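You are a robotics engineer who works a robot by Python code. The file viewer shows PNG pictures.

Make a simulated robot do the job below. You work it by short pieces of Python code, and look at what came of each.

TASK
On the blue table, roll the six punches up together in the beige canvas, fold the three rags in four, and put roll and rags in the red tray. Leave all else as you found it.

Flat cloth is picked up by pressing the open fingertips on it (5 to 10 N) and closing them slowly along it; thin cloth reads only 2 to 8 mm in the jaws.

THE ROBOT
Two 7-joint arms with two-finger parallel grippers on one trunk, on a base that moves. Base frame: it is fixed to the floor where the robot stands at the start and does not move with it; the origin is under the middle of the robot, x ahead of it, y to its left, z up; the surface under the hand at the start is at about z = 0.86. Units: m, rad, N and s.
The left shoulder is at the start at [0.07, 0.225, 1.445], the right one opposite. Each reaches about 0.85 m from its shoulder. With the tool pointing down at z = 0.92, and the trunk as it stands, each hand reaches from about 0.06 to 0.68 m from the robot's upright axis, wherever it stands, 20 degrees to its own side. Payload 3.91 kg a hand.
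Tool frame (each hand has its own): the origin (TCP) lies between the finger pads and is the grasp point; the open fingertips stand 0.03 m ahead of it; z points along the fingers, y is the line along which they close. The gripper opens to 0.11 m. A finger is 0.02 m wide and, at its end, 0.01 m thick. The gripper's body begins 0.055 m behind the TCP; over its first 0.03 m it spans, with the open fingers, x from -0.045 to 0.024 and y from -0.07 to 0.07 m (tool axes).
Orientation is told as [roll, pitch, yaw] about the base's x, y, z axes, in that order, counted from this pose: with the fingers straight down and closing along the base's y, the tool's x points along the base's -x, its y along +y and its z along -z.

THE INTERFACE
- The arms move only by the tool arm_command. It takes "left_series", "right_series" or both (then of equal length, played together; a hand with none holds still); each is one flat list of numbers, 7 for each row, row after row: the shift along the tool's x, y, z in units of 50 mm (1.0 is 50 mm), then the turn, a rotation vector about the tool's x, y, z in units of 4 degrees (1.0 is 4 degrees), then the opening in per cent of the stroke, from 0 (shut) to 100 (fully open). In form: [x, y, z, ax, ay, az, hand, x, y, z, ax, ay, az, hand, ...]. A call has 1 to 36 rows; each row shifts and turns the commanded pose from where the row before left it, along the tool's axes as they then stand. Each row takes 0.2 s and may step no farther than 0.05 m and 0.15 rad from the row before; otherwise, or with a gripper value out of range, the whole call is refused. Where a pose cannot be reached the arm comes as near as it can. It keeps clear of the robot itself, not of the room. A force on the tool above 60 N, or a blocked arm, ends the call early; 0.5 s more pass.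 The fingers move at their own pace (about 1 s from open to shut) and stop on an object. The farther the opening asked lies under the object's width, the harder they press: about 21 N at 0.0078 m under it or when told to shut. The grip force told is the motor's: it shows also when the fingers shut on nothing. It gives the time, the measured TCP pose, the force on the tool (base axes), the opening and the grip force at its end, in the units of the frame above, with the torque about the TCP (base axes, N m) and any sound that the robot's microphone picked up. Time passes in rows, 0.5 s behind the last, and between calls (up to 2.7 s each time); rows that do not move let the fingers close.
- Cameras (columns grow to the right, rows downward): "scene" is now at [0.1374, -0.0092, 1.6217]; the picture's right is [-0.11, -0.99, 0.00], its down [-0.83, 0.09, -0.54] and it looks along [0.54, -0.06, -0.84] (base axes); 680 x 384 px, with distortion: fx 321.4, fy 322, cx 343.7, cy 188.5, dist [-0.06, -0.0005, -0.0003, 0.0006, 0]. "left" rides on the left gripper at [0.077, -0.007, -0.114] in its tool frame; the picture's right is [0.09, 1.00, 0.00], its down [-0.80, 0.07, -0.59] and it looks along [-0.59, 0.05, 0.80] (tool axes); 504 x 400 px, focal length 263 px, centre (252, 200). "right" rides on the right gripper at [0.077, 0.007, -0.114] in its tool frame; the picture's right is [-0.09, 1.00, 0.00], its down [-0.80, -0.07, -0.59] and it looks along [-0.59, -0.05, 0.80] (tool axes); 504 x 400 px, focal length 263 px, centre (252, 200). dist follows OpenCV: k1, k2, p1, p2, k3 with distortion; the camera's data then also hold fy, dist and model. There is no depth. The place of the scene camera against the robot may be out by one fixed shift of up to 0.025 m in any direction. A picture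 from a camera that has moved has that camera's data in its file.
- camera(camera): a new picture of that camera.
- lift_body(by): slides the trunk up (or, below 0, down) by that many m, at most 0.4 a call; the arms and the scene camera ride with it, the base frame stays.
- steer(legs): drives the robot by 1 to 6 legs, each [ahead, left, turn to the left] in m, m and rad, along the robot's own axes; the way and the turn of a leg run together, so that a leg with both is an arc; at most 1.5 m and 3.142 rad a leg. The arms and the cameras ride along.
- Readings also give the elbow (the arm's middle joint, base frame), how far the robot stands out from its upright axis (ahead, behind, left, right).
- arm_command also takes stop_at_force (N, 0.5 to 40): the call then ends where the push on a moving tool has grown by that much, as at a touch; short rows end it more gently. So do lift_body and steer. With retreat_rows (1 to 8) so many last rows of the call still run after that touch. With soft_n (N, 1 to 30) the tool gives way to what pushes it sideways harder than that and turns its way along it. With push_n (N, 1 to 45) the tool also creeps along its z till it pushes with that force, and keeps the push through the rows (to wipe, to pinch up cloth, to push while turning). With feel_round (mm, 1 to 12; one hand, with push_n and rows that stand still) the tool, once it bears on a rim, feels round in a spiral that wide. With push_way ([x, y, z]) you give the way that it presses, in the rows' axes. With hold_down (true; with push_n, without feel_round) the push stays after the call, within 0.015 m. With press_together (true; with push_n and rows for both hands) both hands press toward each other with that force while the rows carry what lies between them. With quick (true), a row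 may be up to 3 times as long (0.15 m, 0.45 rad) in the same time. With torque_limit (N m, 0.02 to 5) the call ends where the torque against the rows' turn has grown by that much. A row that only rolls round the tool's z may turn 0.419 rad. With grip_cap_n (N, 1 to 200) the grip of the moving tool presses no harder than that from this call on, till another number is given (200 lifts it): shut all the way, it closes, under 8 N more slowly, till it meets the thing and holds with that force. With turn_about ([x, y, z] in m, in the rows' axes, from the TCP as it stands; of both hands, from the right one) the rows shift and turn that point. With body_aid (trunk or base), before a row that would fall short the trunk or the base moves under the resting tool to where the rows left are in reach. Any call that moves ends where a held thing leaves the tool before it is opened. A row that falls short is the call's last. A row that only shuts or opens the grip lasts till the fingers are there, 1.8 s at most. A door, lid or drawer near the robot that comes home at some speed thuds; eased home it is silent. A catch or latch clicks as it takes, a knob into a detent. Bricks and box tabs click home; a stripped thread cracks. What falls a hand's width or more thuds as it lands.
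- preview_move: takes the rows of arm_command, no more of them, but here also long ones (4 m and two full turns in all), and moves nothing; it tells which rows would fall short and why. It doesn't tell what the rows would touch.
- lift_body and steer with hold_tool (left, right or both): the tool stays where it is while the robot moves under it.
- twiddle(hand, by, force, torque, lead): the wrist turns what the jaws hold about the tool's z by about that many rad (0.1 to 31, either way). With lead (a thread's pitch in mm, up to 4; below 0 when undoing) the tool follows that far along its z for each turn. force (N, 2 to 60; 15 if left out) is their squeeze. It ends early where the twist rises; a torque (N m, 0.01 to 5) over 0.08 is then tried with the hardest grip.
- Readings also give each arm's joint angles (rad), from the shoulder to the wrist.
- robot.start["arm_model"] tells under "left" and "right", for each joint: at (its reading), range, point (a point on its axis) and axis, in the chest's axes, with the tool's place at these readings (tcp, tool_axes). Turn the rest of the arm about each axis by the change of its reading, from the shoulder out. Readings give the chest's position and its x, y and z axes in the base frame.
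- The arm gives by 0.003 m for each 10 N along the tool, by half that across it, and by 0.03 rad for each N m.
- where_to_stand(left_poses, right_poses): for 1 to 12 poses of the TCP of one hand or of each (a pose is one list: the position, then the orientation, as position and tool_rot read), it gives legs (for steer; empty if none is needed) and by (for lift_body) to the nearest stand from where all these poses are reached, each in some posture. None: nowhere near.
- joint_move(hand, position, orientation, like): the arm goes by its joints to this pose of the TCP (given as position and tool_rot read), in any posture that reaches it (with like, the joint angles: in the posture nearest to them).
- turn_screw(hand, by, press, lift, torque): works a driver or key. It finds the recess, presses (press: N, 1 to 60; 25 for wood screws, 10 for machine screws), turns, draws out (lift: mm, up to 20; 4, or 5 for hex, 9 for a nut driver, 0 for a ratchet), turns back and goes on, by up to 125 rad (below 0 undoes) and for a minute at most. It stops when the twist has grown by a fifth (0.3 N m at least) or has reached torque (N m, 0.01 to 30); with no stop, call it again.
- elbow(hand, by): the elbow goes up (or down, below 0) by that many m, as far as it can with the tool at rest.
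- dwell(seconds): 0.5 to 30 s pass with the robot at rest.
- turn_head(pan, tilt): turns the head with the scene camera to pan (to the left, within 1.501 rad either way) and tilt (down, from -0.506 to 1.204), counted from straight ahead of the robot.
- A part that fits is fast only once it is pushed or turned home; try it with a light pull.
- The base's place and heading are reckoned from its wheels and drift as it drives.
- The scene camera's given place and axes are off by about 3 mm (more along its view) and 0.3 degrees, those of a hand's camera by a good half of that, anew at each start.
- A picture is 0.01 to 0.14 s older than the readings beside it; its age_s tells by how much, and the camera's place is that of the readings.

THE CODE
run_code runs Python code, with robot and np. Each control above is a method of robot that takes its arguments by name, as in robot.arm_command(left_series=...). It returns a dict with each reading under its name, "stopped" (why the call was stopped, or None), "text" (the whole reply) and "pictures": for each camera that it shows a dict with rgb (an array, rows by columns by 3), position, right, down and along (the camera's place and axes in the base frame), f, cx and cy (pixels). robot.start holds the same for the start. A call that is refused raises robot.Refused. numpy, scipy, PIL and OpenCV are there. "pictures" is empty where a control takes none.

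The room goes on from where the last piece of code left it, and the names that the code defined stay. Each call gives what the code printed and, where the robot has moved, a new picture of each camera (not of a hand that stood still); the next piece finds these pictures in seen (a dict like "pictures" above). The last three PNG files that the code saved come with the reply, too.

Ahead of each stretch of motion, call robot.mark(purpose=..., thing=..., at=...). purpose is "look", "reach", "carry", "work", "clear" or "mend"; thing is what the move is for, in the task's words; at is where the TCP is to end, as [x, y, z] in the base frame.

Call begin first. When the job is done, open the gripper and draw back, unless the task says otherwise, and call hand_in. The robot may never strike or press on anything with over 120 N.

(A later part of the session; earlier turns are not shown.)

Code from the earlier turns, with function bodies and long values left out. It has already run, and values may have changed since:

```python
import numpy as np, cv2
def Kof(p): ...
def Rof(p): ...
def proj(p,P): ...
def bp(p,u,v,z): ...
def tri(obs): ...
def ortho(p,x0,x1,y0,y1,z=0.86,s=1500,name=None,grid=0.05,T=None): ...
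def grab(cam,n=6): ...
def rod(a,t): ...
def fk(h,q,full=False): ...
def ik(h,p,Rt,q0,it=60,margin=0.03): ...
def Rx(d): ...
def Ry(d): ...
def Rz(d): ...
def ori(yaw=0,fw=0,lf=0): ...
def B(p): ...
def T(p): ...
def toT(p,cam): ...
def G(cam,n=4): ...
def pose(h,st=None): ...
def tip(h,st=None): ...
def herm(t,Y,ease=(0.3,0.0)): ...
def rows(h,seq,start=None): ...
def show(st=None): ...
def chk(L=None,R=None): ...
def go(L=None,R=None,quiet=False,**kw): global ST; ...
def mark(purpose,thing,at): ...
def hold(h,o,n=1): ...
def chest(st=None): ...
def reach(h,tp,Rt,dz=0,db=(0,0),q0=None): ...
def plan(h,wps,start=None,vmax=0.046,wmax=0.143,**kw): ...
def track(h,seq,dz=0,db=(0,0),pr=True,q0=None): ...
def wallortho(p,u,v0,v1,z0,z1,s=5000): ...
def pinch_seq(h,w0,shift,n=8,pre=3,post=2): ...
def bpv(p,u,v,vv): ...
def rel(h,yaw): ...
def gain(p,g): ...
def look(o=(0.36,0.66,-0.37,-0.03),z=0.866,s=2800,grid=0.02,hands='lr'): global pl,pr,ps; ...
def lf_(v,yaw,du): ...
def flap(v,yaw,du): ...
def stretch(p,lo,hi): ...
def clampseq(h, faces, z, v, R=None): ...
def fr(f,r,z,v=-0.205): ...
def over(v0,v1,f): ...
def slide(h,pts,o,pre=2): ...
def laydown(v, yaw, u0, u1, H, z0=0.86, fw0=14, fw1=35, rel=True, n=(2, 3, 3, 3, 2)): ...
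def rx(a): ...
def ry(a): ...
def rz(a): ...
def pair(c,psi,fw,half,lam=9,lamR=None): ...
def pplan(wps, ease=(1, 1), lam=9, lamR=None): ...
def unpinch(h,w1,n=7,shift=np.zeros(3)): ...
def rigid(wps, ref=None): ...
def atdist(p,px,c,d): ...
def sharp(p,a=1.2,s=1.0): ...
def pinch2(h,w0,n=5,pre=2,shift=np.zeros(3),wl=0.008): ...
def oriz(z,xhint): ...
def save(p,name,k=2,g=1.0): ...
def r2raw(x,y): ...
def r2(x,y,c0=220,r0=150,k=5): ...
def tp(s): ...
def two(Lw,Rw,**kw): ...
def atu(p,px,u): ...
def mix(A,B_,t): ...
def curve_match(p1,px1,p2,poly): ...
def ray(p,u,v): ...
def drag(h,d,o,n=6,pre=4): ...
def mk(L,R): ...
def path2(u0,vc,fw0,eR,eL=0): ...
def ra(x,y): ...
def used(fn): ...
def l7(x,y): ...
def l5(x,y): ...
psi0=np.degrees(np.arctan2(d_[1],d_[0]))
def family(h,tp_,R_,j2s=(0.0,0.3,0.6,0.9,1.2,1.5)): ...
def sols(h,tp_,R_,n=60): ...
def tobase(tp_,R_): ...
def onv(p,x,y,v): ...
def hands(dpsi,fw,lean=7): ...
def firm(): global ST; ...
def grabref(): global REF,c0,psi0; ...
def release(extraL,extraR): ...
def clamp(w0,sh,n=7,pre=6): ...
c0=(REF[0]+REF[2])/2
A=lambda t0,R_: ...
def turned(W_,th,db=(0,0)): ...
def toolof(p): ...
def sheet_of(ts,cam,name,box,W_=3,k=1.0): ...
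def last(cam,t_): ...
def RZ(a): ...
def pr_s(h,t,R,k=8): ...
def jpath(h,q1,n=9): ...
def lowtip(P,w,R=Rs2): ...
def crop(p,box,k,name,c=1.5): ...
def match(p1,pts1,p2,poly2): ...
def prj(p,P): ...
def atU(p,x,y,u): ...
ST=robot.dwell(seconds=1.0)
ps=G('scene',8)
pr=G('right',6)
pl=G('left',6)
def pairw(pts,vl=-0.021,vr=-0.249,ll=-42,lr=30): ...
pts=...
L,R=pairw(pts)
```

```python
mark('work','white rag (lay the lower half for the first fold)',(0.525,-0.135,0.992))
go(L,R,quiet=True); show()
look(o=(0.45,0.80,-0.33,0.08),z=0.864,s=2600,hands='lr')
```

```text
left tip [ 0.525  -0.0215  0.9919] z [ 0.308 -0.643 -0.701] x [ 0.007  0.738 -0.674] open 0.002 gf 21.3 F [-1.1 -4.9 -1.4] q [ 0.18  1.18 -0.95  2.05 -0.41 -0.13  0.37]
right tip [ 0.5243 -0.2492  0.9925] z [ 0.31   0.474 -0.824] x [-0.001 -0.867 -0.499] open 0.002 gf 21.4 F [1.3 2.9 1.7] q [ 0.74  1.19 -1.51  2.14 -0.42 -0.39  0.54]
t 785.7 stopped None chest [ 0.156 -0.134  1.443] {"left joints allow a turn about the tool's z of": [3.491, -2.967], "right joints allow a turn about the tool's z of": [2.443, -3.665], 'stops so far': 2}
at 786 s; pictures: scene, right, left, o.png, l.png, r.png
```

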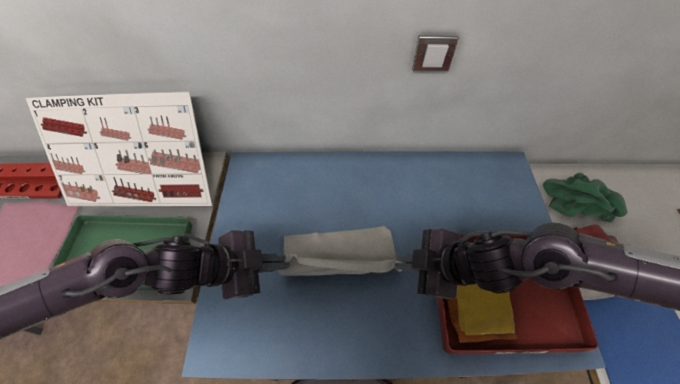

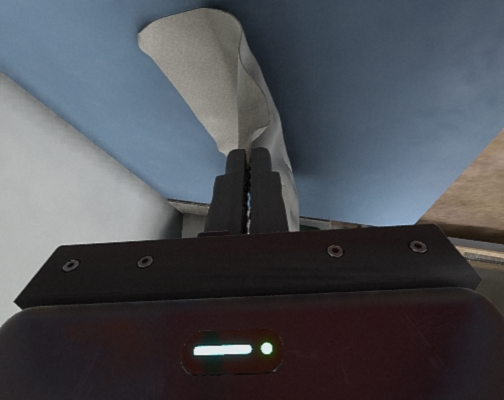

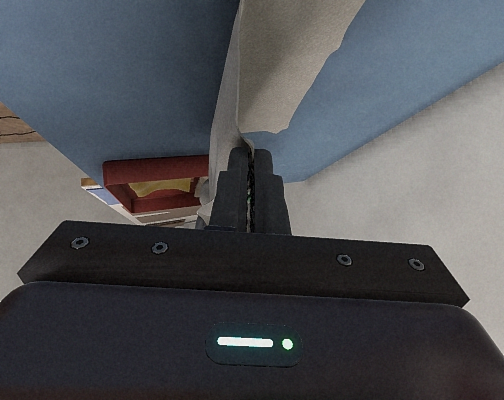

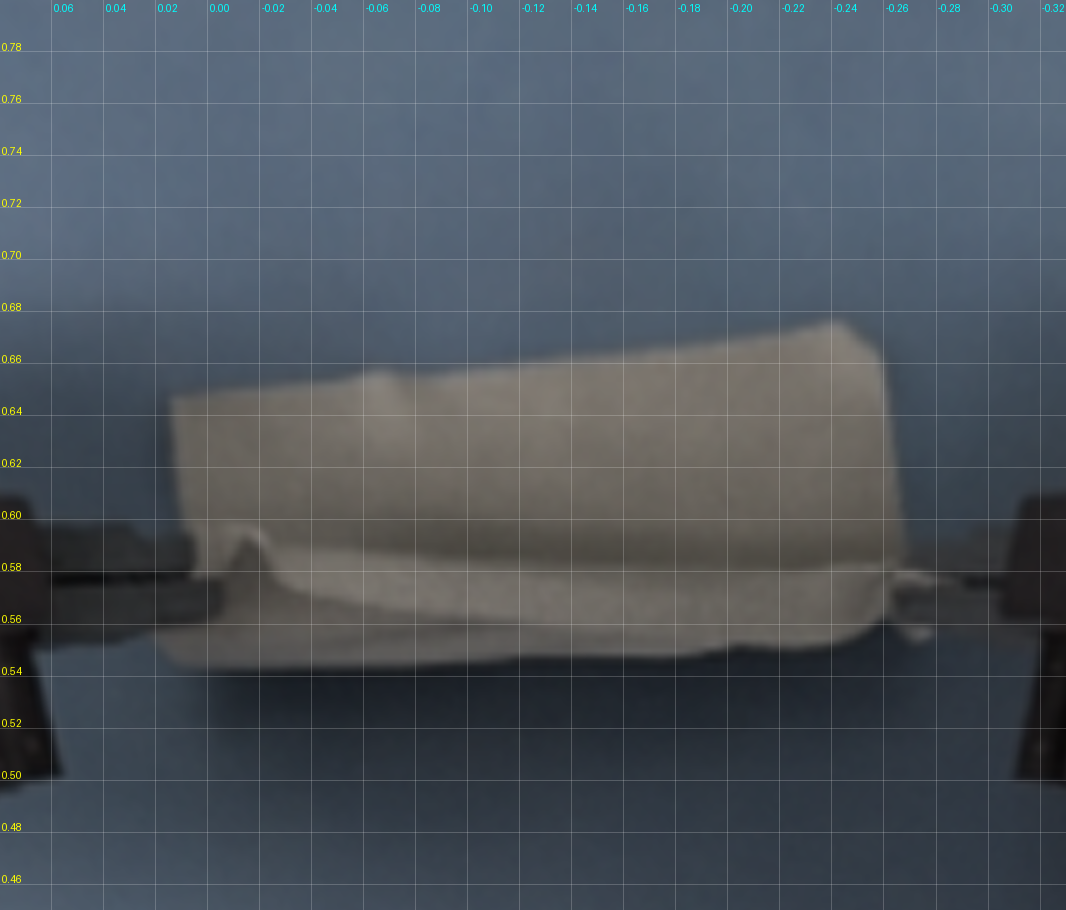

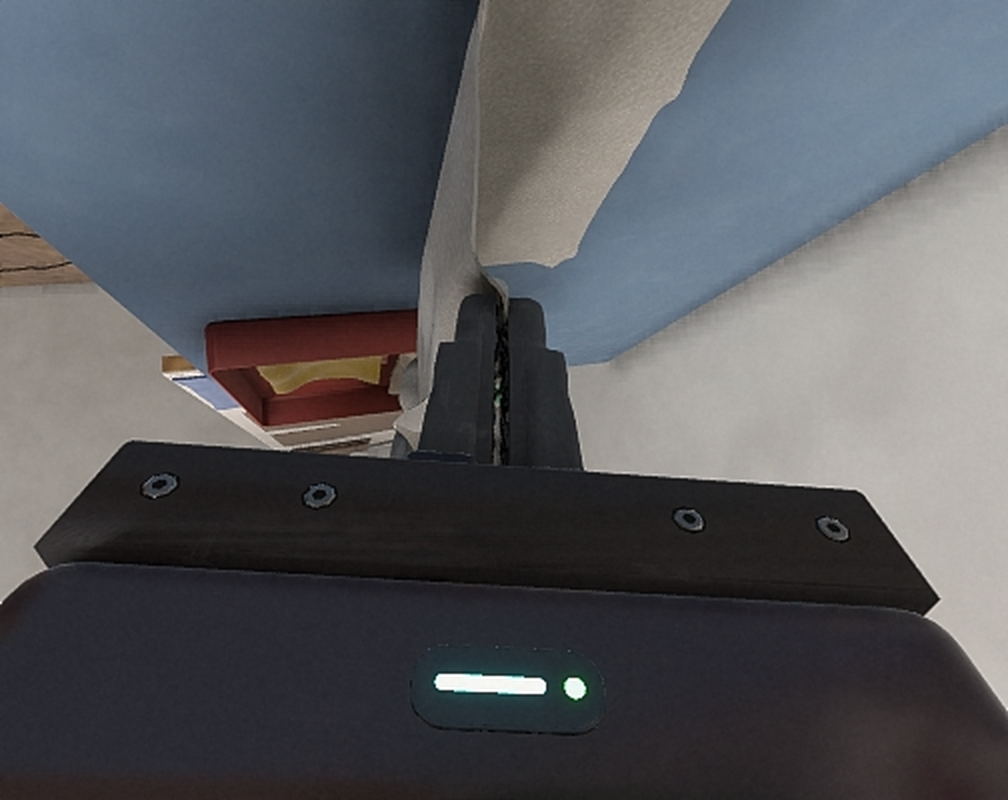

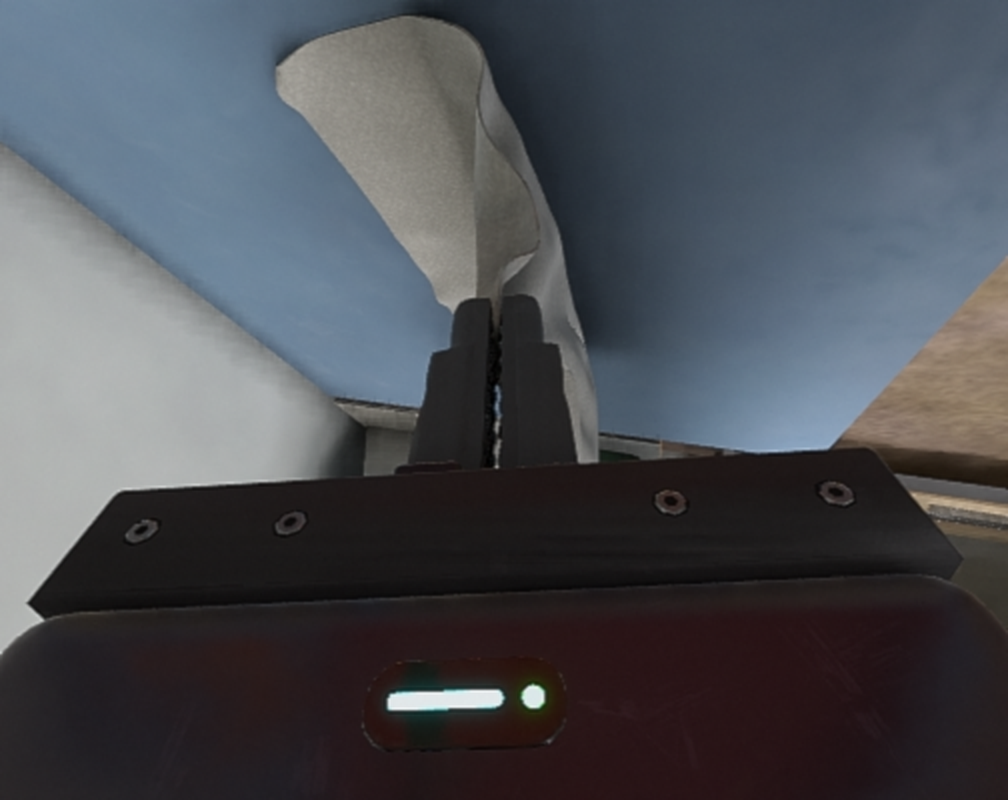

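```python
def pair2(pts):
    Lw=[];Rw=[]
    for u,v,z,psi,fw,ll,lr,sp,o,n in pts:
        Q=RZ(psi); c=np.array([u,v,z])
        Lw.append((c+Q@np.array([0,sp/2,0]),Q@ori(-90,fw,ll),o,n)); Rw.append((c+Q@np.array([0,-sp/2,0]),Q@ori(90,fw,lr),o,n))
    return plan('left',Lw),plan('right',Rw)
pts=[(0.535,-0.133,0.976,2.5,8,-42,30,0.2275,0,3),(0.57,-0.128,0.961,5,-6,-41,30,0.227,0,3),(0.605,-0.123,0.937,6.5,-17,-39,29,0.227,0,3),(0.629,-0.1205,0.908,6.5,-24,-37,28,0.227,0,3),(0.638,-0.1195,0.888,6.5,-26,-36,28,0.227,0,2)]
L,R=pair2(pts); print(len(L),len(R)); print('short' in chk(L,R)['text'])
print(np.round(np.array(track('left',L,pr=False))[[0,5,9,-1]],2)); print(np.round(np.array(track('right',R,pr=False))[[0,5,9,-1]],2))
```

```text
14 14
left 14 rows; max step 0.015 m 0.077 rad
right 14 rows; max step 0.018 m 0.095 rad
right hand would fall short: row 14 (row 14: joint 3 at its end (1 is at the shoulder); short by 0.011 m and 0.017 rad; another posture of the arm reaches the last pose; with body_aid the robot looks for a place from which the rows are in reach)
True
[[ 0.22  1.15 -0.95  2.01 -0.5  -0.1   0.4   0.01]
 [ 0.55  0.88 -1.    1.58 -1.02  0.11  0.41  0.03]
 [ 0.85  0.54 -1.2   0.93 -1.31  0.28  0.18  0.14]
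 [ 1.05  0.12 -2.14  0.29 -1.03  1.11  0.3   0.11]]
[[ 0.78  1.15 -1.5   2.08 -0.53 -0.32  0.58  0.01]
 [ 1.01  0.77 -1.5   1.5  -1.03  0.13  0.51  0.04]
 [ 1.15  0.22 -1.76  0.61 -1.29  0.54  0.16  0.11]
 [ 1.18  0.02 -2.54  0.45 -0.54  1.21  0.8  20.51]]
at 786 s; pictures: scene
```

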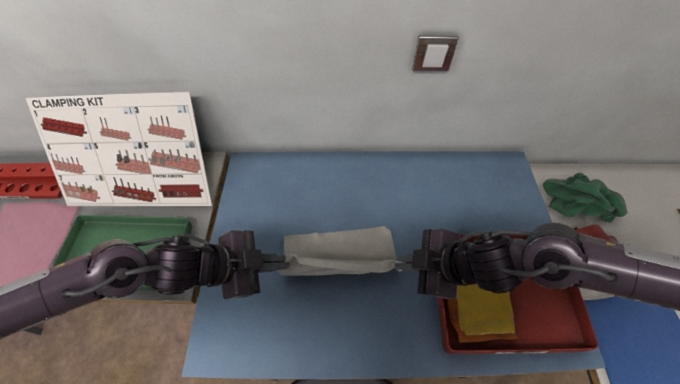

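```python
for f in (-12,-16):
    pts=[(0.535,-0.133,0.976,2.5,10,-42,30,0.2275,0,3),(0.57,-0.128,0.961,5,0,-41,30,0.227,0,3),(0.605,-0.123,0.937,6.5,f*0.6,-39,29,0.227,0,3),(0.629,-0.1205,0.908,6.5,f*0.9,-37,28,0.227,0,3),(0.638,-0.1195,0.888,6.5,f,-36,28,0.227,0,2),(0.642,-0.119,0.872,6.5,f,-36,28,0.227,0,2)]
    L,R=pair2(pts)
    print(f,np.round(np.array(track('left',L,pr=False))[[-1]],2),np.round(np.array(track('right',R,pr=False))[[-1]],2))
    print('dz',np.round(np.array(track('left',L,dz=-0.08,pr=False))[[-1]],2),np.round(np.array(track('right',R,dz=-0.08,pr=False))[[-1]],2))
print(ST['trunk travel left (down, up)'])
```

```text
-12 [[ 0.81  0.46 -1.22  0.76 -1.14  0.25  0.12  0.03]] [[ 1.07  0.1  -1.86  0.37 -1.08  0.63  0.17  0.11]]
dz [[ 0.81  0.63 -1.1   1.13 -1.24  0.15  0.31  0.18]] [[ 1.16  0.38 -1.61  0.87 -1.22  0.36  0.29  0.24]]
-16 [[ 0.9   0.34 -1.33  0.52 -1.22  0.36  0.03  0.14]] [[ 1.07 -0.02 -2.26  0.24 -0.9   0.99  0.39  0.29]]
dz [[ 0.88  0.57 -1.14  0.99 -1.32  0.2   0.25  0.21]] [[ 1.19  0.26 -1.69  0.67 -1.29  0.48  0.2   0.05]]
[-0.938, 0.002]
at 786 s; pictures: none, as the robot has not moved
```

```python
f=-12
pts=[(0.535,-0.133,0.976,2.5,10,-42,30,0.2275,0,3),(0.57,-0.128,0.961,5,0,-41,30,0.227,0,3),(0.605,-0.123,0.937,6.5,f*0.6,-39,29,0.227,0,3),(0.629,-0.1205,0.908,6.5,f*0.9,-37,28,0.227,0,3),(0.638,-0.1195,0.888,6.5,f,-36,28,0.227,0,2)]
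L,R=pair2(pts)
mark('work','white rag (first fold)',(0.638,-0.12,0.888))
go(L,R,quiet=True); show()
look(o=(0.47,0.74,-0.33,0.08),z=0.868,s=2800,hands='lr')
```

```text
left tip [ 0.6264 -0.0048  0.8877] z [-0.143 -0.591 -0.794] x [-0.095  0.807 -0.583] open 0.002 gf 20.9 F [-1.3 -4.1 -2.4] q [ 0.78  0.54 -1.17  0.92 -1.15  0.19  0.18]
right tip [ 0.6544 -0.2318  0.8872] z [-0.258  0.43  -0.865] x [ 0.097 -0.879 -0.466] open 0.002 gf 20.4 F [0.1 3.1 1. ] q [ 1.08  0.25 -1.72  0.62 -1.11  0.45  0.21]
t 789.2 stopped None chest [ 0.16  -0.133  1.444] {"left joints allow a turn about the tool's z of": [4.189, -3.142], "right joints allow a turn about the tool's z of": [3.316, -4.014], 'stops so far': 2}
at 789 s; pictures: scene, right, left, o.png, l.png, r.png
```

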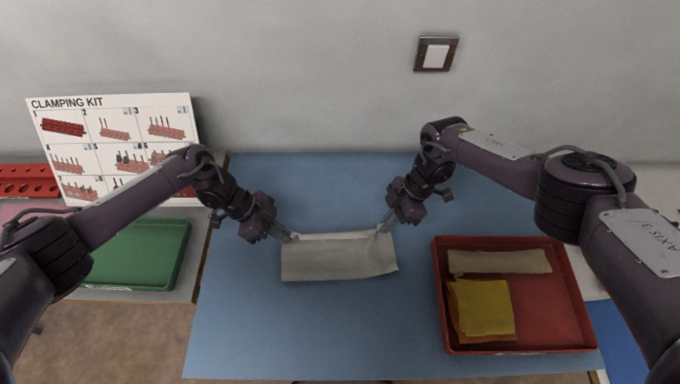

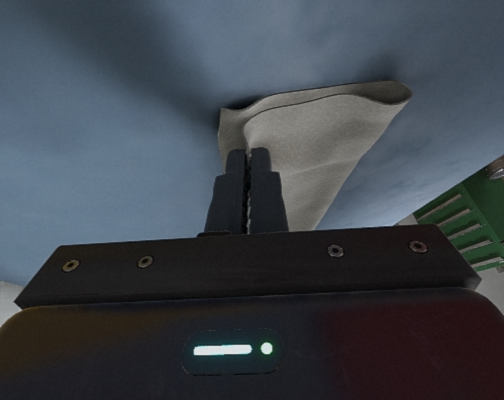

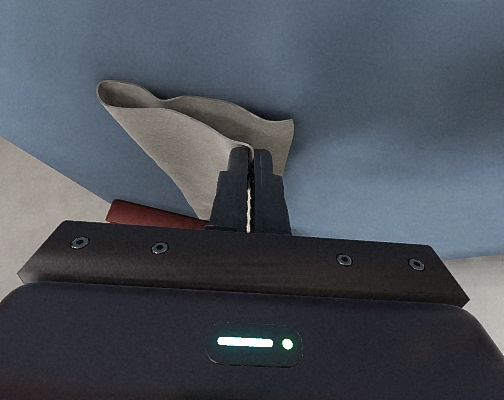

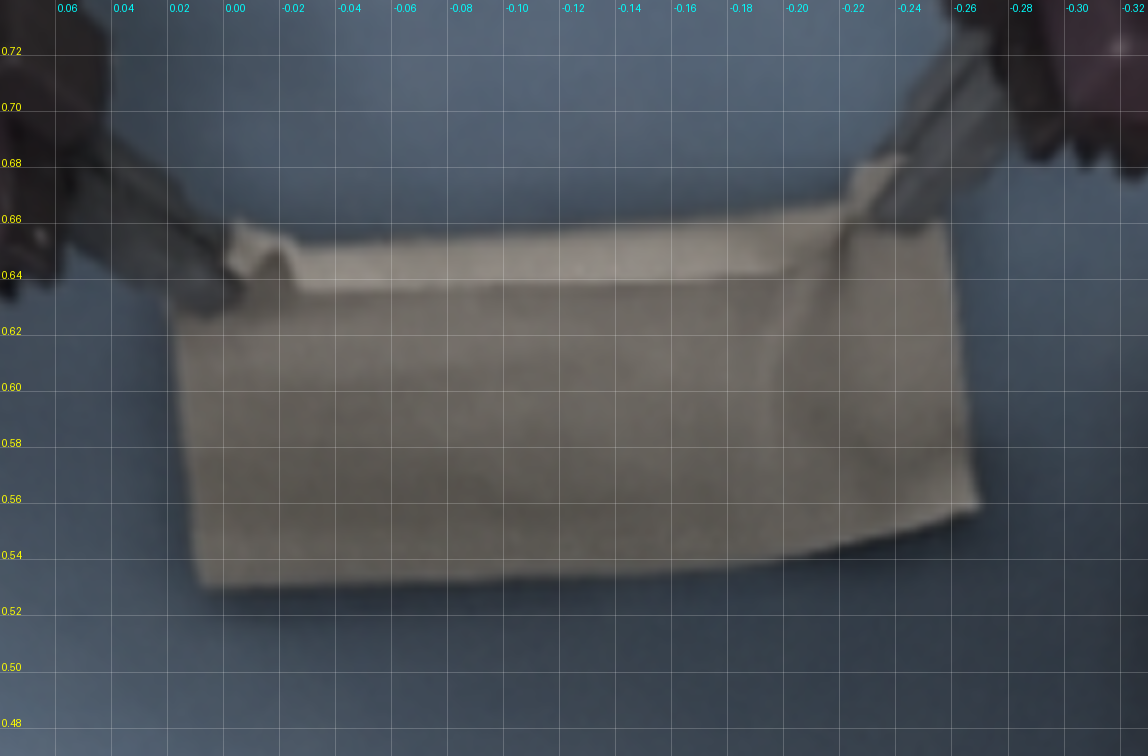

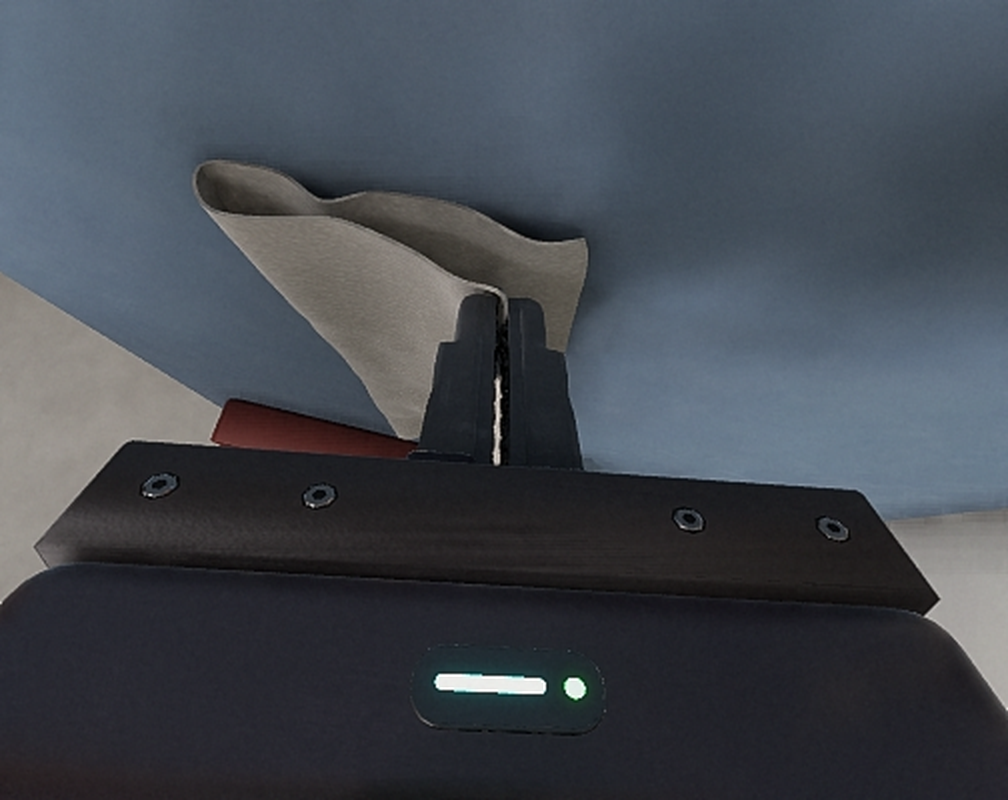

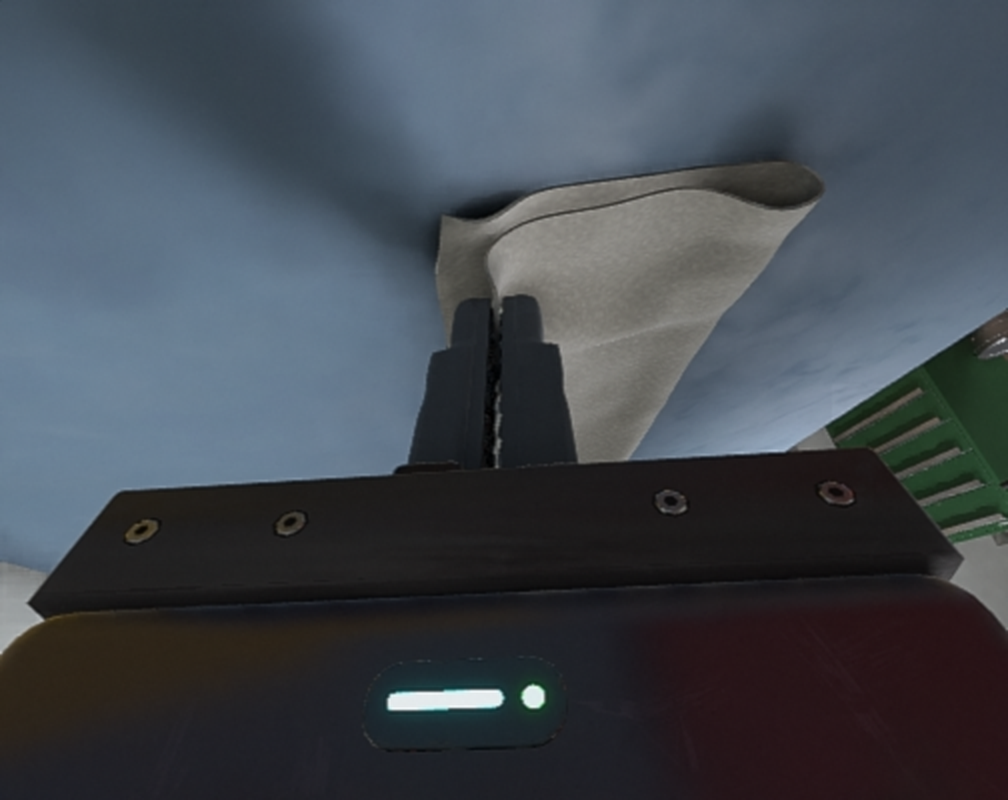

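```python
print('D',np.round(bp(pl,292.5,119.5,0.865),3),'C',np.round(bp(pr,221,108,0.865),3),np.round(bp(pr,218.5,135,0.865),3))
print('foldL',np.round(bp(pl,97,90,0.87),3),'foldR',np.round(bp(pr,411,92,0.872),3))
print('top edge L',[np.round(bp(pl,x,y,z),3) for x,y,z in [(160,108,0.875),(200,120,0.878),(248,144,0.884)]])
print('low edge L',[np.round(bp(pl,x,y,z),3) for x,y,z in [(165,100,0.864),(200,97,0.865),(265,119,0.864)]])
print('top edge R',[np.round(bp(pr,x,y,z),3) for x,y,z in [(345,94,0.872),(290,105,0.875),(250,119,0.88)]])
print('low edge R',[np.round(bp(pr,x,y,z),3) for x,y,z in [(345,85,0.864),(290,92,0.864),(245,108,0.864)]])
```

```text
D [0.644 0.013 0.865] C [ 0.671 -0.254  0.865] [ 0.672 -0.232  0.865]
foldL [0.525 0.004 0.87 ] foldR [ 0.554 -0.264  0.872]
top edge L [array([0.567, 0.009, 0.875]), array([0.592, 0.011, 0.878]), array([0.622, 0.007, 0.884])]
low edge L [array([0.565, 0.001, 0.864]), array([0.589, 0.014, 0.865]), array([0.628, 0.006, 0.864])]
top edge R [array([ 0.6  , -0.265,  0.872]), array([ 0.634, -0.263,  0.875]), array([ 0.658, -0.26 ,  0.88 ])]
low edge R [array([ 0.597, -0.265,  0.864]), array([ 0.631, -0.262,  0.864]), array([ 0.656, -0.252,  0.864])]
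at 789 s; pictures: none, as the robot has not moved
```

```python
A_,B_=hands(0,0); print(np.round(A_,2)); print(np.round(B_,2))
A_,B_=hands(84,20); print(np.round(A_,2)); print(np.round(B_,2))
pts=[(0.6425,-0.119,0.876,6.5,-11,-36,28,0.224,0,3),(0.645,-0.1187,0.876,6.5,-10,-36,28,0.224,0.014,2),(0.650,-0.118,0.877,6.5,-8,-36,28,0.224,0.016,2),(0.664,-0.1165,0.884,6.5,-4,-35,28,0.226,0.016,2),(0.672,-0.116,0.905,6.5,2,-30,24,0.23,0.02,2),(0.665,-0.117,0.95,6.5,8,-15,12,0.24,0.03,4)]
L,R=pair2(pts); print(len(L),len(R)); print('short' in chk(L,R)['text'])
print(np.round(np.array(track('right',R,pr=False))[[2,6,8,10,-1]],2))
print(c0,psi0)
```

```text
[[-0.    1.    0.  ]
 [ 0.99  0.   -0.12]
 [-0.12 -0.   -0.99]]
[[-0.   -1.    0.  ]
 [-0.99  0.    0.12]
 [-0.12  0.   -0.99]]
[[-0.99  0.06  0.15]
 [ 0.1   0.94  0.33]
 [-0.12  0.34 -0.93]]
[[ 0.99 -0.14 -0.08]
 [-0.1  -0.93  0.35]
 [-0.12 -0.34 -0.93]]
15 15
left 15 rows; max step 0.015 m 0.077 rad
right 15 rows; max step 0.014 m 0.067 rad
every row is in reach
False
[[ 1.06  0.2  -1.75  0.53 -1.08  0.49  0.19  0.02]
 [ 1.05  0.26 -1.68  0.63 -1.04  0.41  0.22  0.02]
 [ 1.04  0.33 -1.63  0.74 -0.99  0.33  0.25  0.01]
 [ 1.04  0.47 -1.56  1.02 -0.93  0.11  0.36  0.04]
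 [ 1.11  0.57 -1.56  1.36 -1.   -0.23  0.57  0.01]]
[ 0.6869 -0.1008  0.8646] 92.02599583344578
at 789 s; pictures: scene
```

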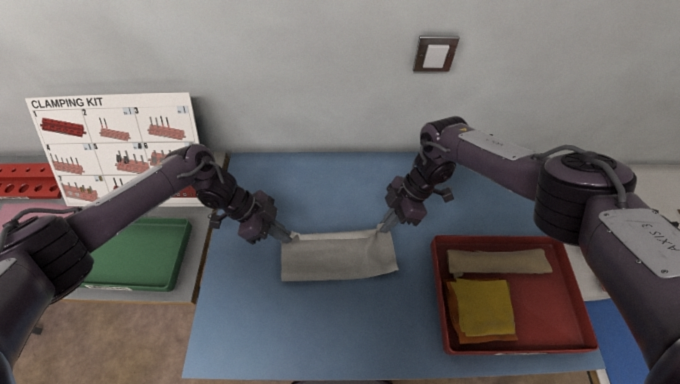

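```python
mark('clear','white rag (let go after the first fold)',(0.665,-0.117,0.95))
go(L,R,quiet=True); show()
look(o=(0.47,0.74,-0.33,0.08),z=0.868,s=2800,hands='lr')
```

```text
left tip [0.6507 0.0024 0.9502] z [ 0.17  -0.233 -0.958] x [-0.109  0.961 -0.253] open 0.0302 gf 0.0 F [ 0.8 -0.2 -4. ] q [ 0.75  0.71 -1.11  1.54 -1.08 -0.48  0.6 ]
right tip [ 0.6768 -0.2383  0.9511] z [ 0.123  0.221 -0.968] x [ 0.111 -0.972 -0.207] open 0.0306 gf 0.1 F [ 0.3 -0.2 -0.1] q [ 1.1   0.59 -1.55  1.39 -1.   -0.25  0.57]
t 792.9 stopped None chest [ 0.16  -0.134  1.444] {"left joints allow a turn about the tool's z of": [4.189, -3.665], "right joints allow a turn about the tool's z of": [3.84, -4.014], 'stops so far': 2}
at 793 s; pictures: scene, right, left, o.png, l.png, r.png
```

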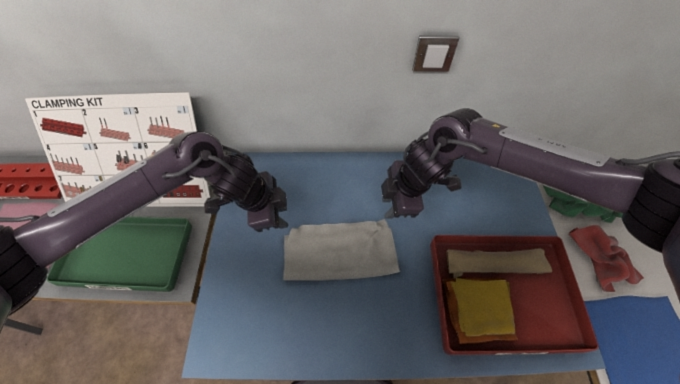

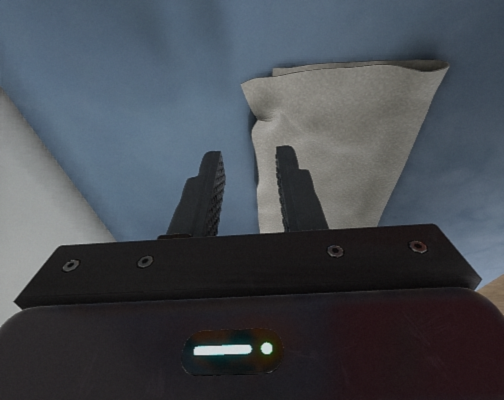

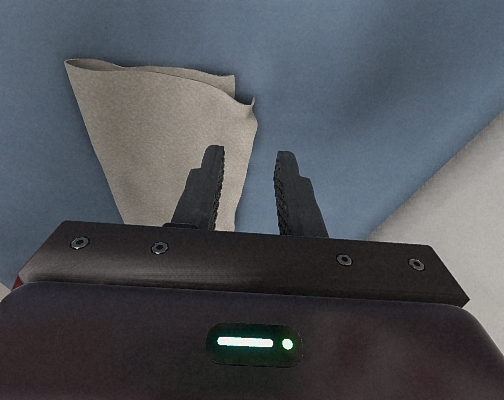

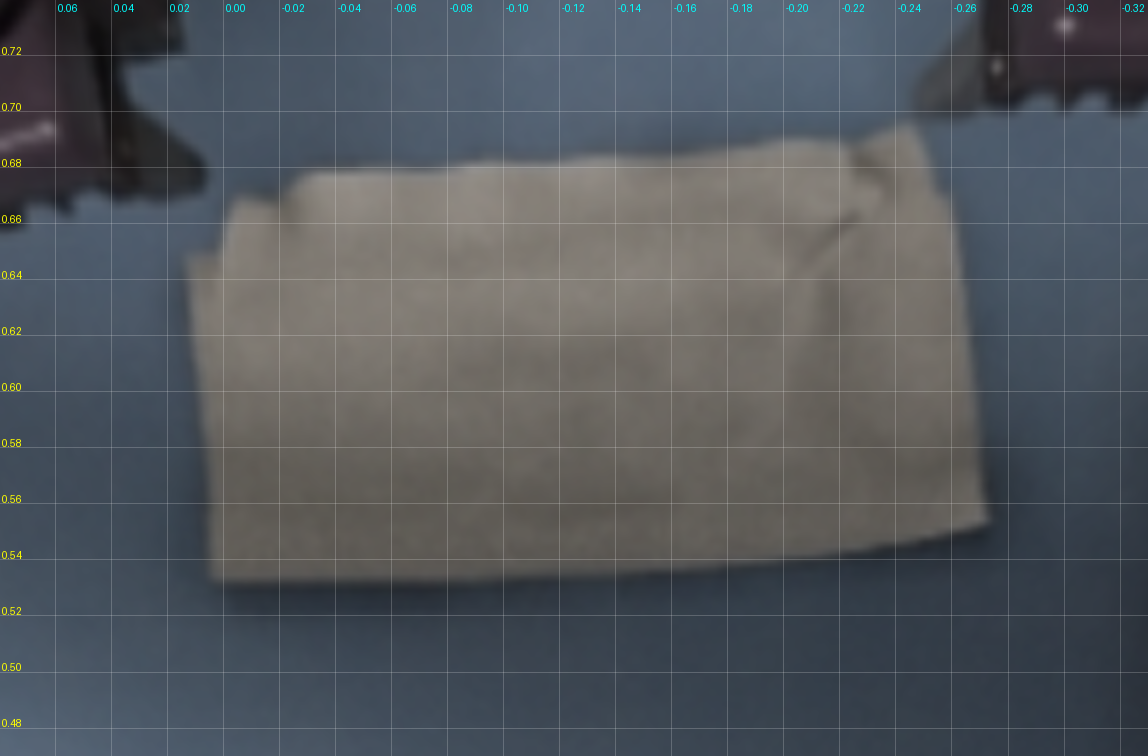

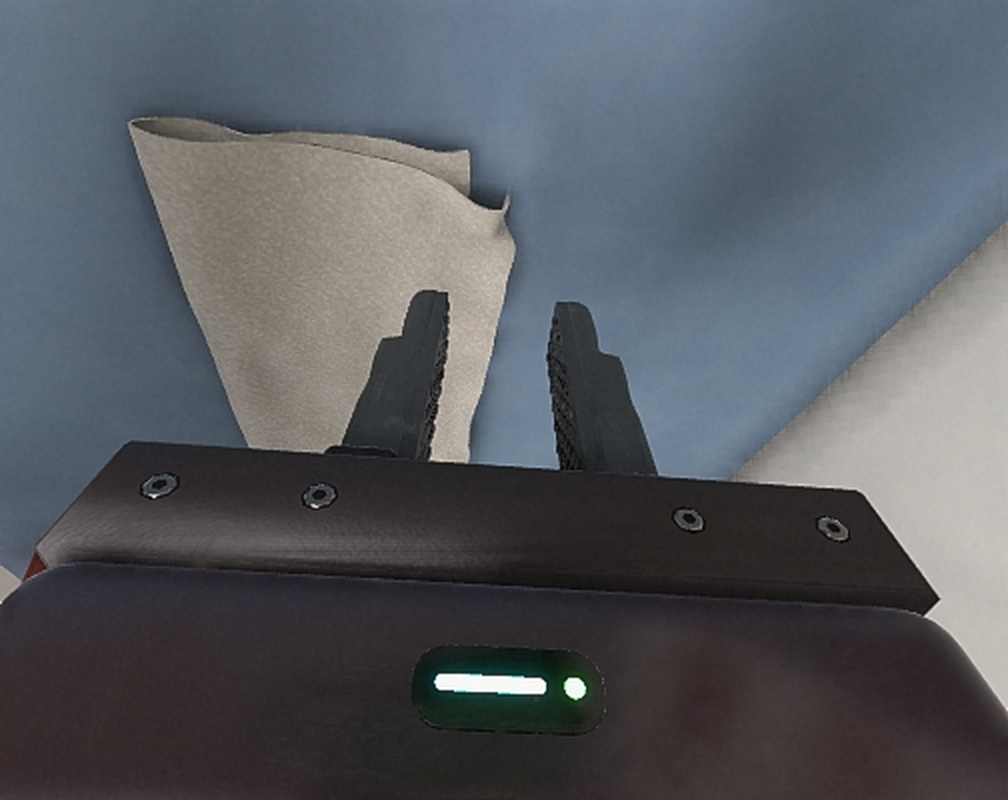

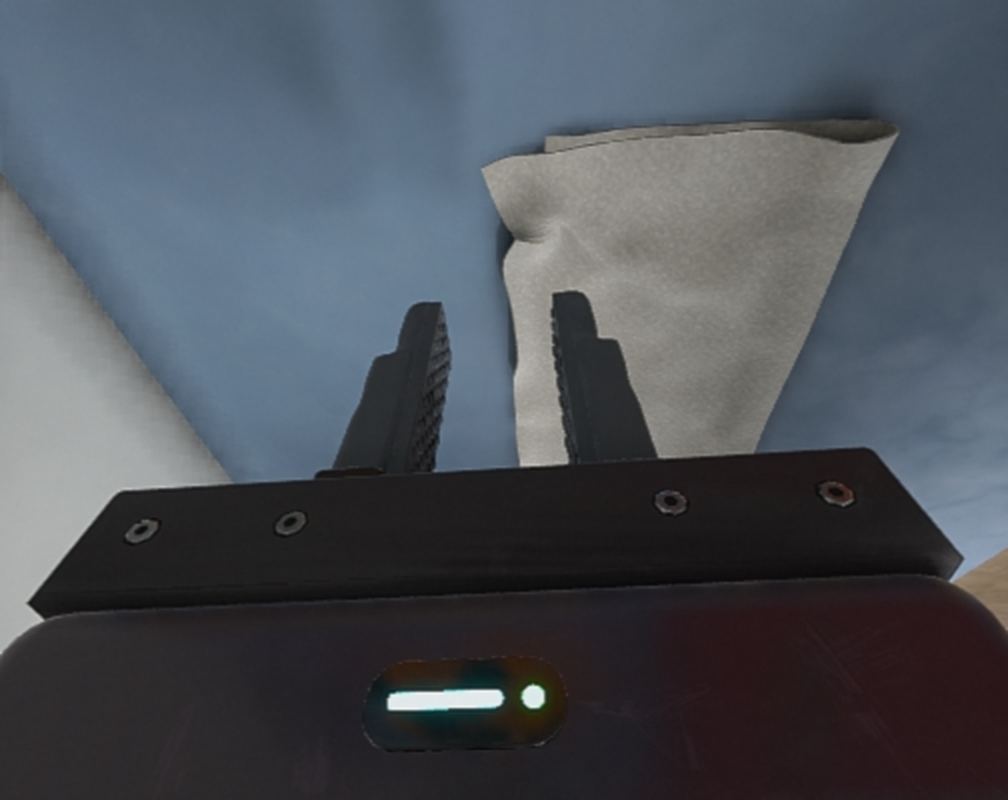

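```python
for sp,ll,lr in [(0.077,-14,3),(0.080,-15,3),(0.083,-14,3)]:
    cu=0.549+sp/2; cv=-0.133+sp/2*0.075
    pts=[(0.635,-0.122,0.945,40,3,-15,9,0.19,0.04,5),(cu+0.006,cv,0.91,85,0,ll,lr+1,0.105,0.05,7),(cu,cv,0.885,94.3,0,ll,lr,sp,0.05,3),(cu,cv,0.866,94.3,0,ll,lr,sp,0.05,2)]
    L,R=pair2(pts); t=chk(L,R)['text']; print(sp,len(L),len(R),'short' in t)
print(np.round(np.array(track('left',L,pr=False))[[4,11,-1]],2)); print(np.round(np.array(track('right',R,pr=False))[[4,11,-1]],2))
```

```text
left 17 rows; max step 0.022 m 0.124 rad
right 17 rows; max step 0.015 m 0.128 rad
every row is in reach
0.077 17 17 False
left 17 rows; max step 0.022 m 0.124 rad
right 17 rows; max step 0.015 m 0.128 rad
every row is in reach
0.08 17 17 False
left 17 rows; max step 0.022 m 0.124 rad
right 17 rows; max step 0.015 m 0.128 rad
every row is in reach
0.083 17 17 False
[[ 0.57  0.65 -1.08  1.76 -1.11 -0.79  1.32  0.01]
 [ 0.41  0.33 -1.04  1.6  -1.04 -1.2   1.98  0.01]
 [ 0.45  0.29 -1.18  1.45 -0.8  -1.16  2.    0.  ]]
[[ 1.24  0.22 -1.72  0.91 -1.14  0.03  0.    0.04]
 [ 1.25 -0.04 -1.98  0.86 -1.1   0.06 -0.52  0.18]
 [ 1.17 -0.11 -2.07  0.78 -1.01  0.06 -0.65  0.29]]
at 793 s; pictures: scene
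```

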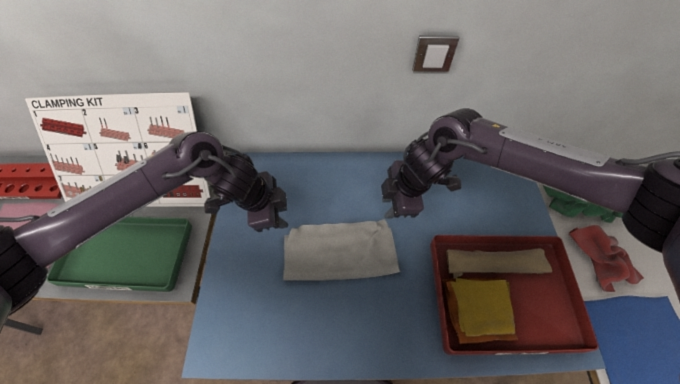

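```python
sp,ll,lr=0.078,-14.5,3; cu=0.549+sp/2; cv=-0.133+sp/2*0.075
pts=[(0.635,-0.122,0.945,40,3,-15,9,0.19,0.04,5),(cu+0.006,cv,0.91,85,0,ll,lr+1,0.105,0.05,7),(cu,cv,0.885,94.3,0,ll,lr,sp,0.05,3)]
L,R=pair2(pts)
mark('reach','white rag (middle line, for the second fold)',(cu,cv,0.885))
go(L,R,quiet=True); show()
look(o=(0.47,0.74,-0.33,0.08),z=0.866,s=2800,hands='lr')
```

```text
left tip [ 0.5494 -0.1329  0.8856] z [ 0.246  0.022 -0.969] x [-0.966 -0.078 -0.247] open 0.0501 gf 0.0 F [-0.3 -0.5 -1.2] q [ 0.41  0.29 -1.1   1.51 -0.88 -1.23  2.02]
right tip [ 0.6252 -0.1268  0.8846] z [-0.059 -0.008 -0.998] x [ 0.995  0.079 -0.059] open 0.0486 gf 0.1 F [-0.8  0.1  0.6] q [ 1.23 -0.06 -2.05  0.92 -1.04  0.03 -0.6 ]
t 796.3 stopped None chest [ 0.159 -0.133  1.443] {"left joints allow a turn about the tool's z of": [2.793, -2.618], "right joints allow a turn about the tool's z of": [2.793, -2.793], 'stops so far': 2}
at 796 s; pictures: scene, right, left, o.png, l.png, r.png
```

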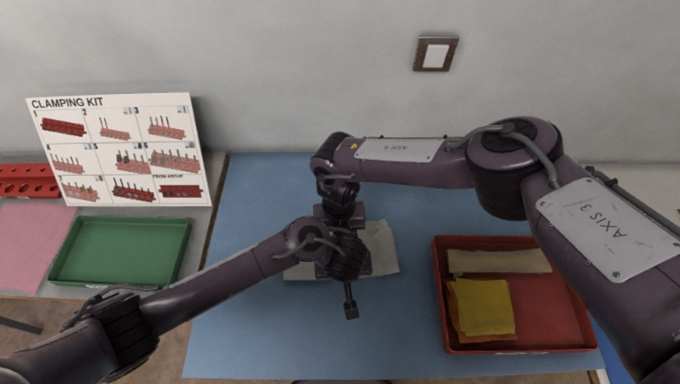

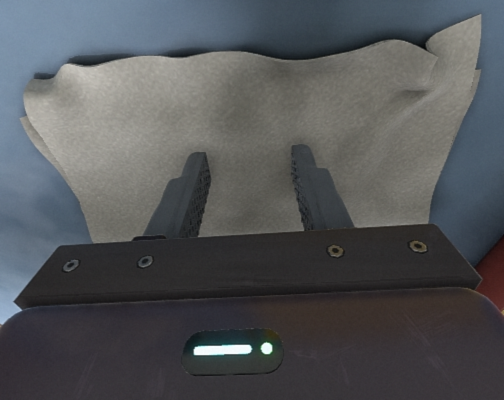

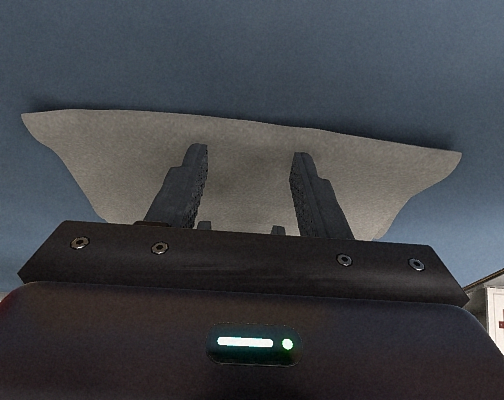

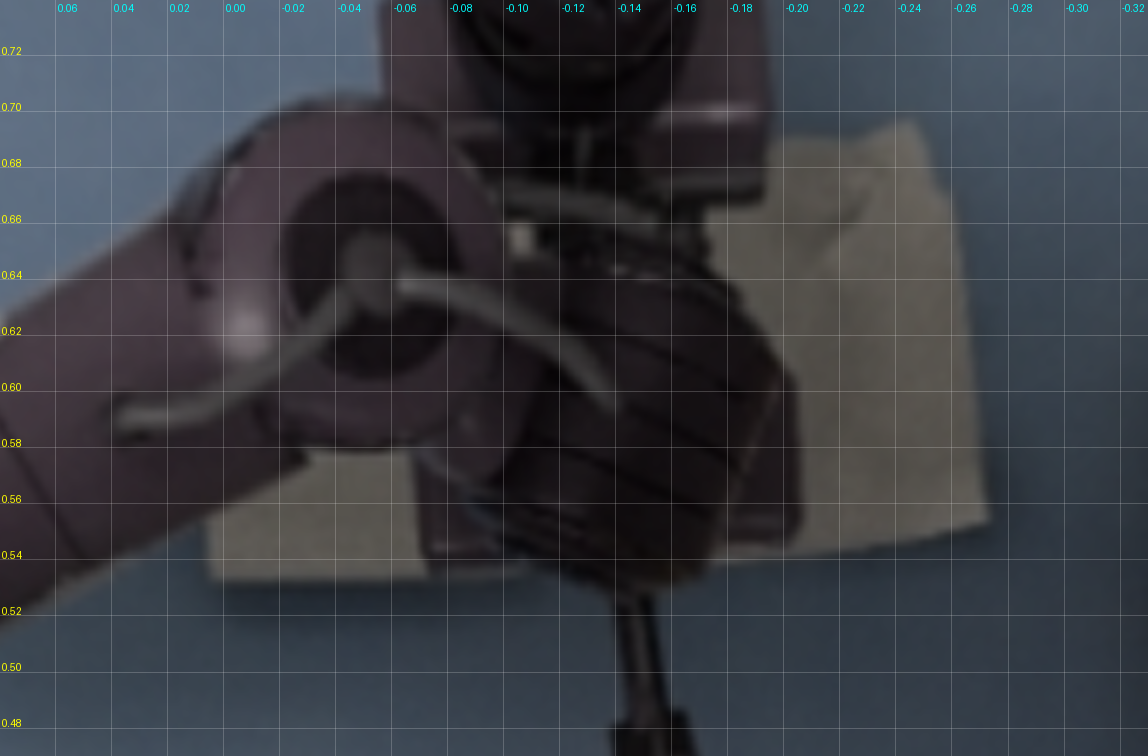

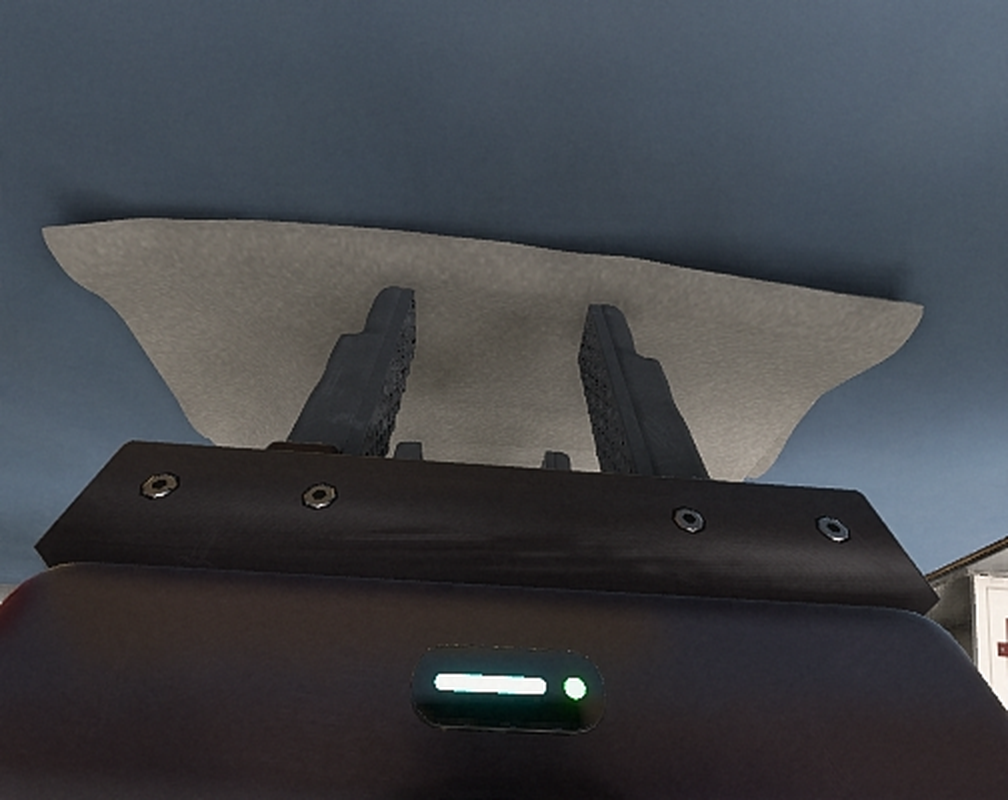

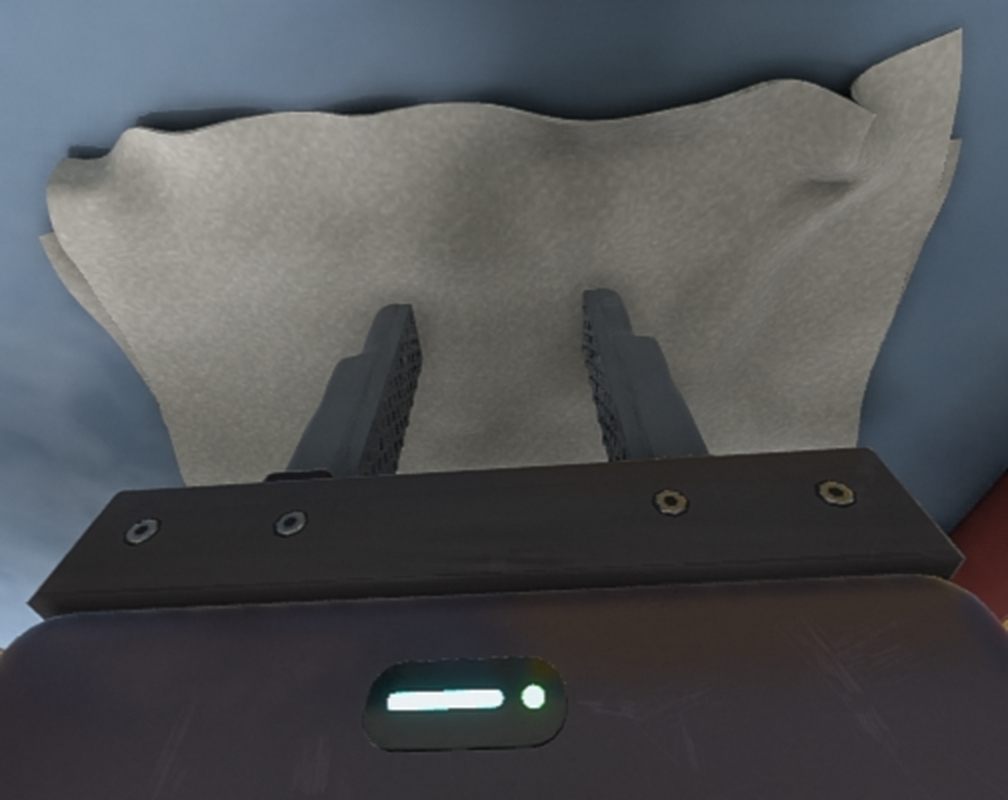

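```python
F1=bp(pl,21,114,0.868);F2=bp(pl,461,153,0.868);Fm=bp(pl,252,121,0.868)
Dd=bp(pr,19.5,118.5,0.865);Cc=bp(pr,480,70,0.865);Aa=bp(pr,30,80,0.872);Bb=bp(pr,481,14,0.87)
for n_,x in zip('F1 F2 Fm D C A B'.split(),(F1,F2,Fm,Dd,Cc,Aa,Bb)): print(n_,np.round(x,3))
print(np.round((np.array(F1)+F2)/2,4),np.round((np.array(Dd)+Cc)/2,4),np.round((np.array(Aa)+Bb)/2,4))
```

```text
F1 [ 0.553 -0.276  0.868]
F2 [0.533 0.006 0.868]
Fm [ 0.533 -0.137  0.868]
D [0.647 0.018 0.865]
C [ 0.672 -0.255  0.865]
A [ 0.671 -0.006  0.872]
B [ 0.698 -0.238  0.87 ]
[ 0.543 -0.135  0.868] [ 0.6594 -0.1183  0.865 ] [ 0.6847 -0.1219  0.871 ]
at 796 s; pictures: none, as the robot has not moved
```

```python
Q=RZ(96)
Lw=[((0.552,-0.1335,0.8675),Q@ori(-90,0,-14.5),0.05,3)]; Rw=[((0.630,-0.125,0.8655),Q@ori(90,0,2.5),0.05,3)]
mark('reach','white rag (middle line, for the second fold)',(0.591,-0.129,0.866))
go(plan('left',Lw),plan('right',Rw),quiet=True); show()
L=pinch2('left',0.05,n=7,pre=3); R=pinch2('right',0.05,n=7,pre=3)
mark('work','white rag (pinch up the middle line)',(0.591,-0.129,0.863))
go(L,R,quiet=True,push_n=10); show()
pl=G('left',4); pr=G('right',4); crop(pl,(0,40,504,260),2,'a.png',1.3); crop(pr,(0,0,504,260),2,'b.png',1.3)
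```

```text
left tip [ 0.5517 -0.1332  0.868 ] z [ 0.248  0.017 -0.969] x [-0.964 -0.1   -0.248] open 0.0501 gf 0.0 F [ 0.3 -0.7 -0.9] q [ 0.44  0.29 -1.16  1.46 -0.78 -1.18  2.  ]
right tip [ 0.6307 -0.125   0.866 ] z [-0.04  -0.002 -0.999] x [ 0.994  0.101 -0.04 ] open 0.0486 gf 0.1 F [-0.3  0.3  0.4] q [ 1.19 -0.09 -2.08  0.83 -0.99  0.04 -0.65]
t 797.4 stopped None chest [ 0.159 -0.133  1.443] {"left joints allow a turn about the tool's z of": [2.793, -2.618], "right joints allow a turn about the tool's z of": [2.793, -2.618], 'stops so far': 2}
left tip [ 0.5546 -0.1352  0.8648] z [ 0.257  0.015 -0.966] x [-0.961 -0.1   -0.257] open 0.0075 gf 16.3 F [ 1.4 -0.4 10. ] q [ 0.45  0.29 -1.18  1.44 -0.74 -1.16  1.98]
right tip [ 0.6312 -0.1238  0.8623] z [-0.038  0.    -0.999] x [ 0.994  0.105 -0.038] open 0.0107 gf 19.6 F [-0.2 -0.3 10.1] q [ 1.18 -0.11 -2.09  0.79 -0.98  0.05 -0.66]
t 800.7 stopped None chest [ 0.156 -0.133  1.443] {'left_mean force': [-1.72, -0.66, 8.72], 'right_mean force': [-0.33, -0.33, 9.07], "left joints allow a turn about the tool's z of": [2.793, -2.618], "right joints allow a turn about the tool's z of": [2.618, -2.618], 'stops so far': 2}
at 801 s; pictures: scene, right, left, a.png, b.png
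```

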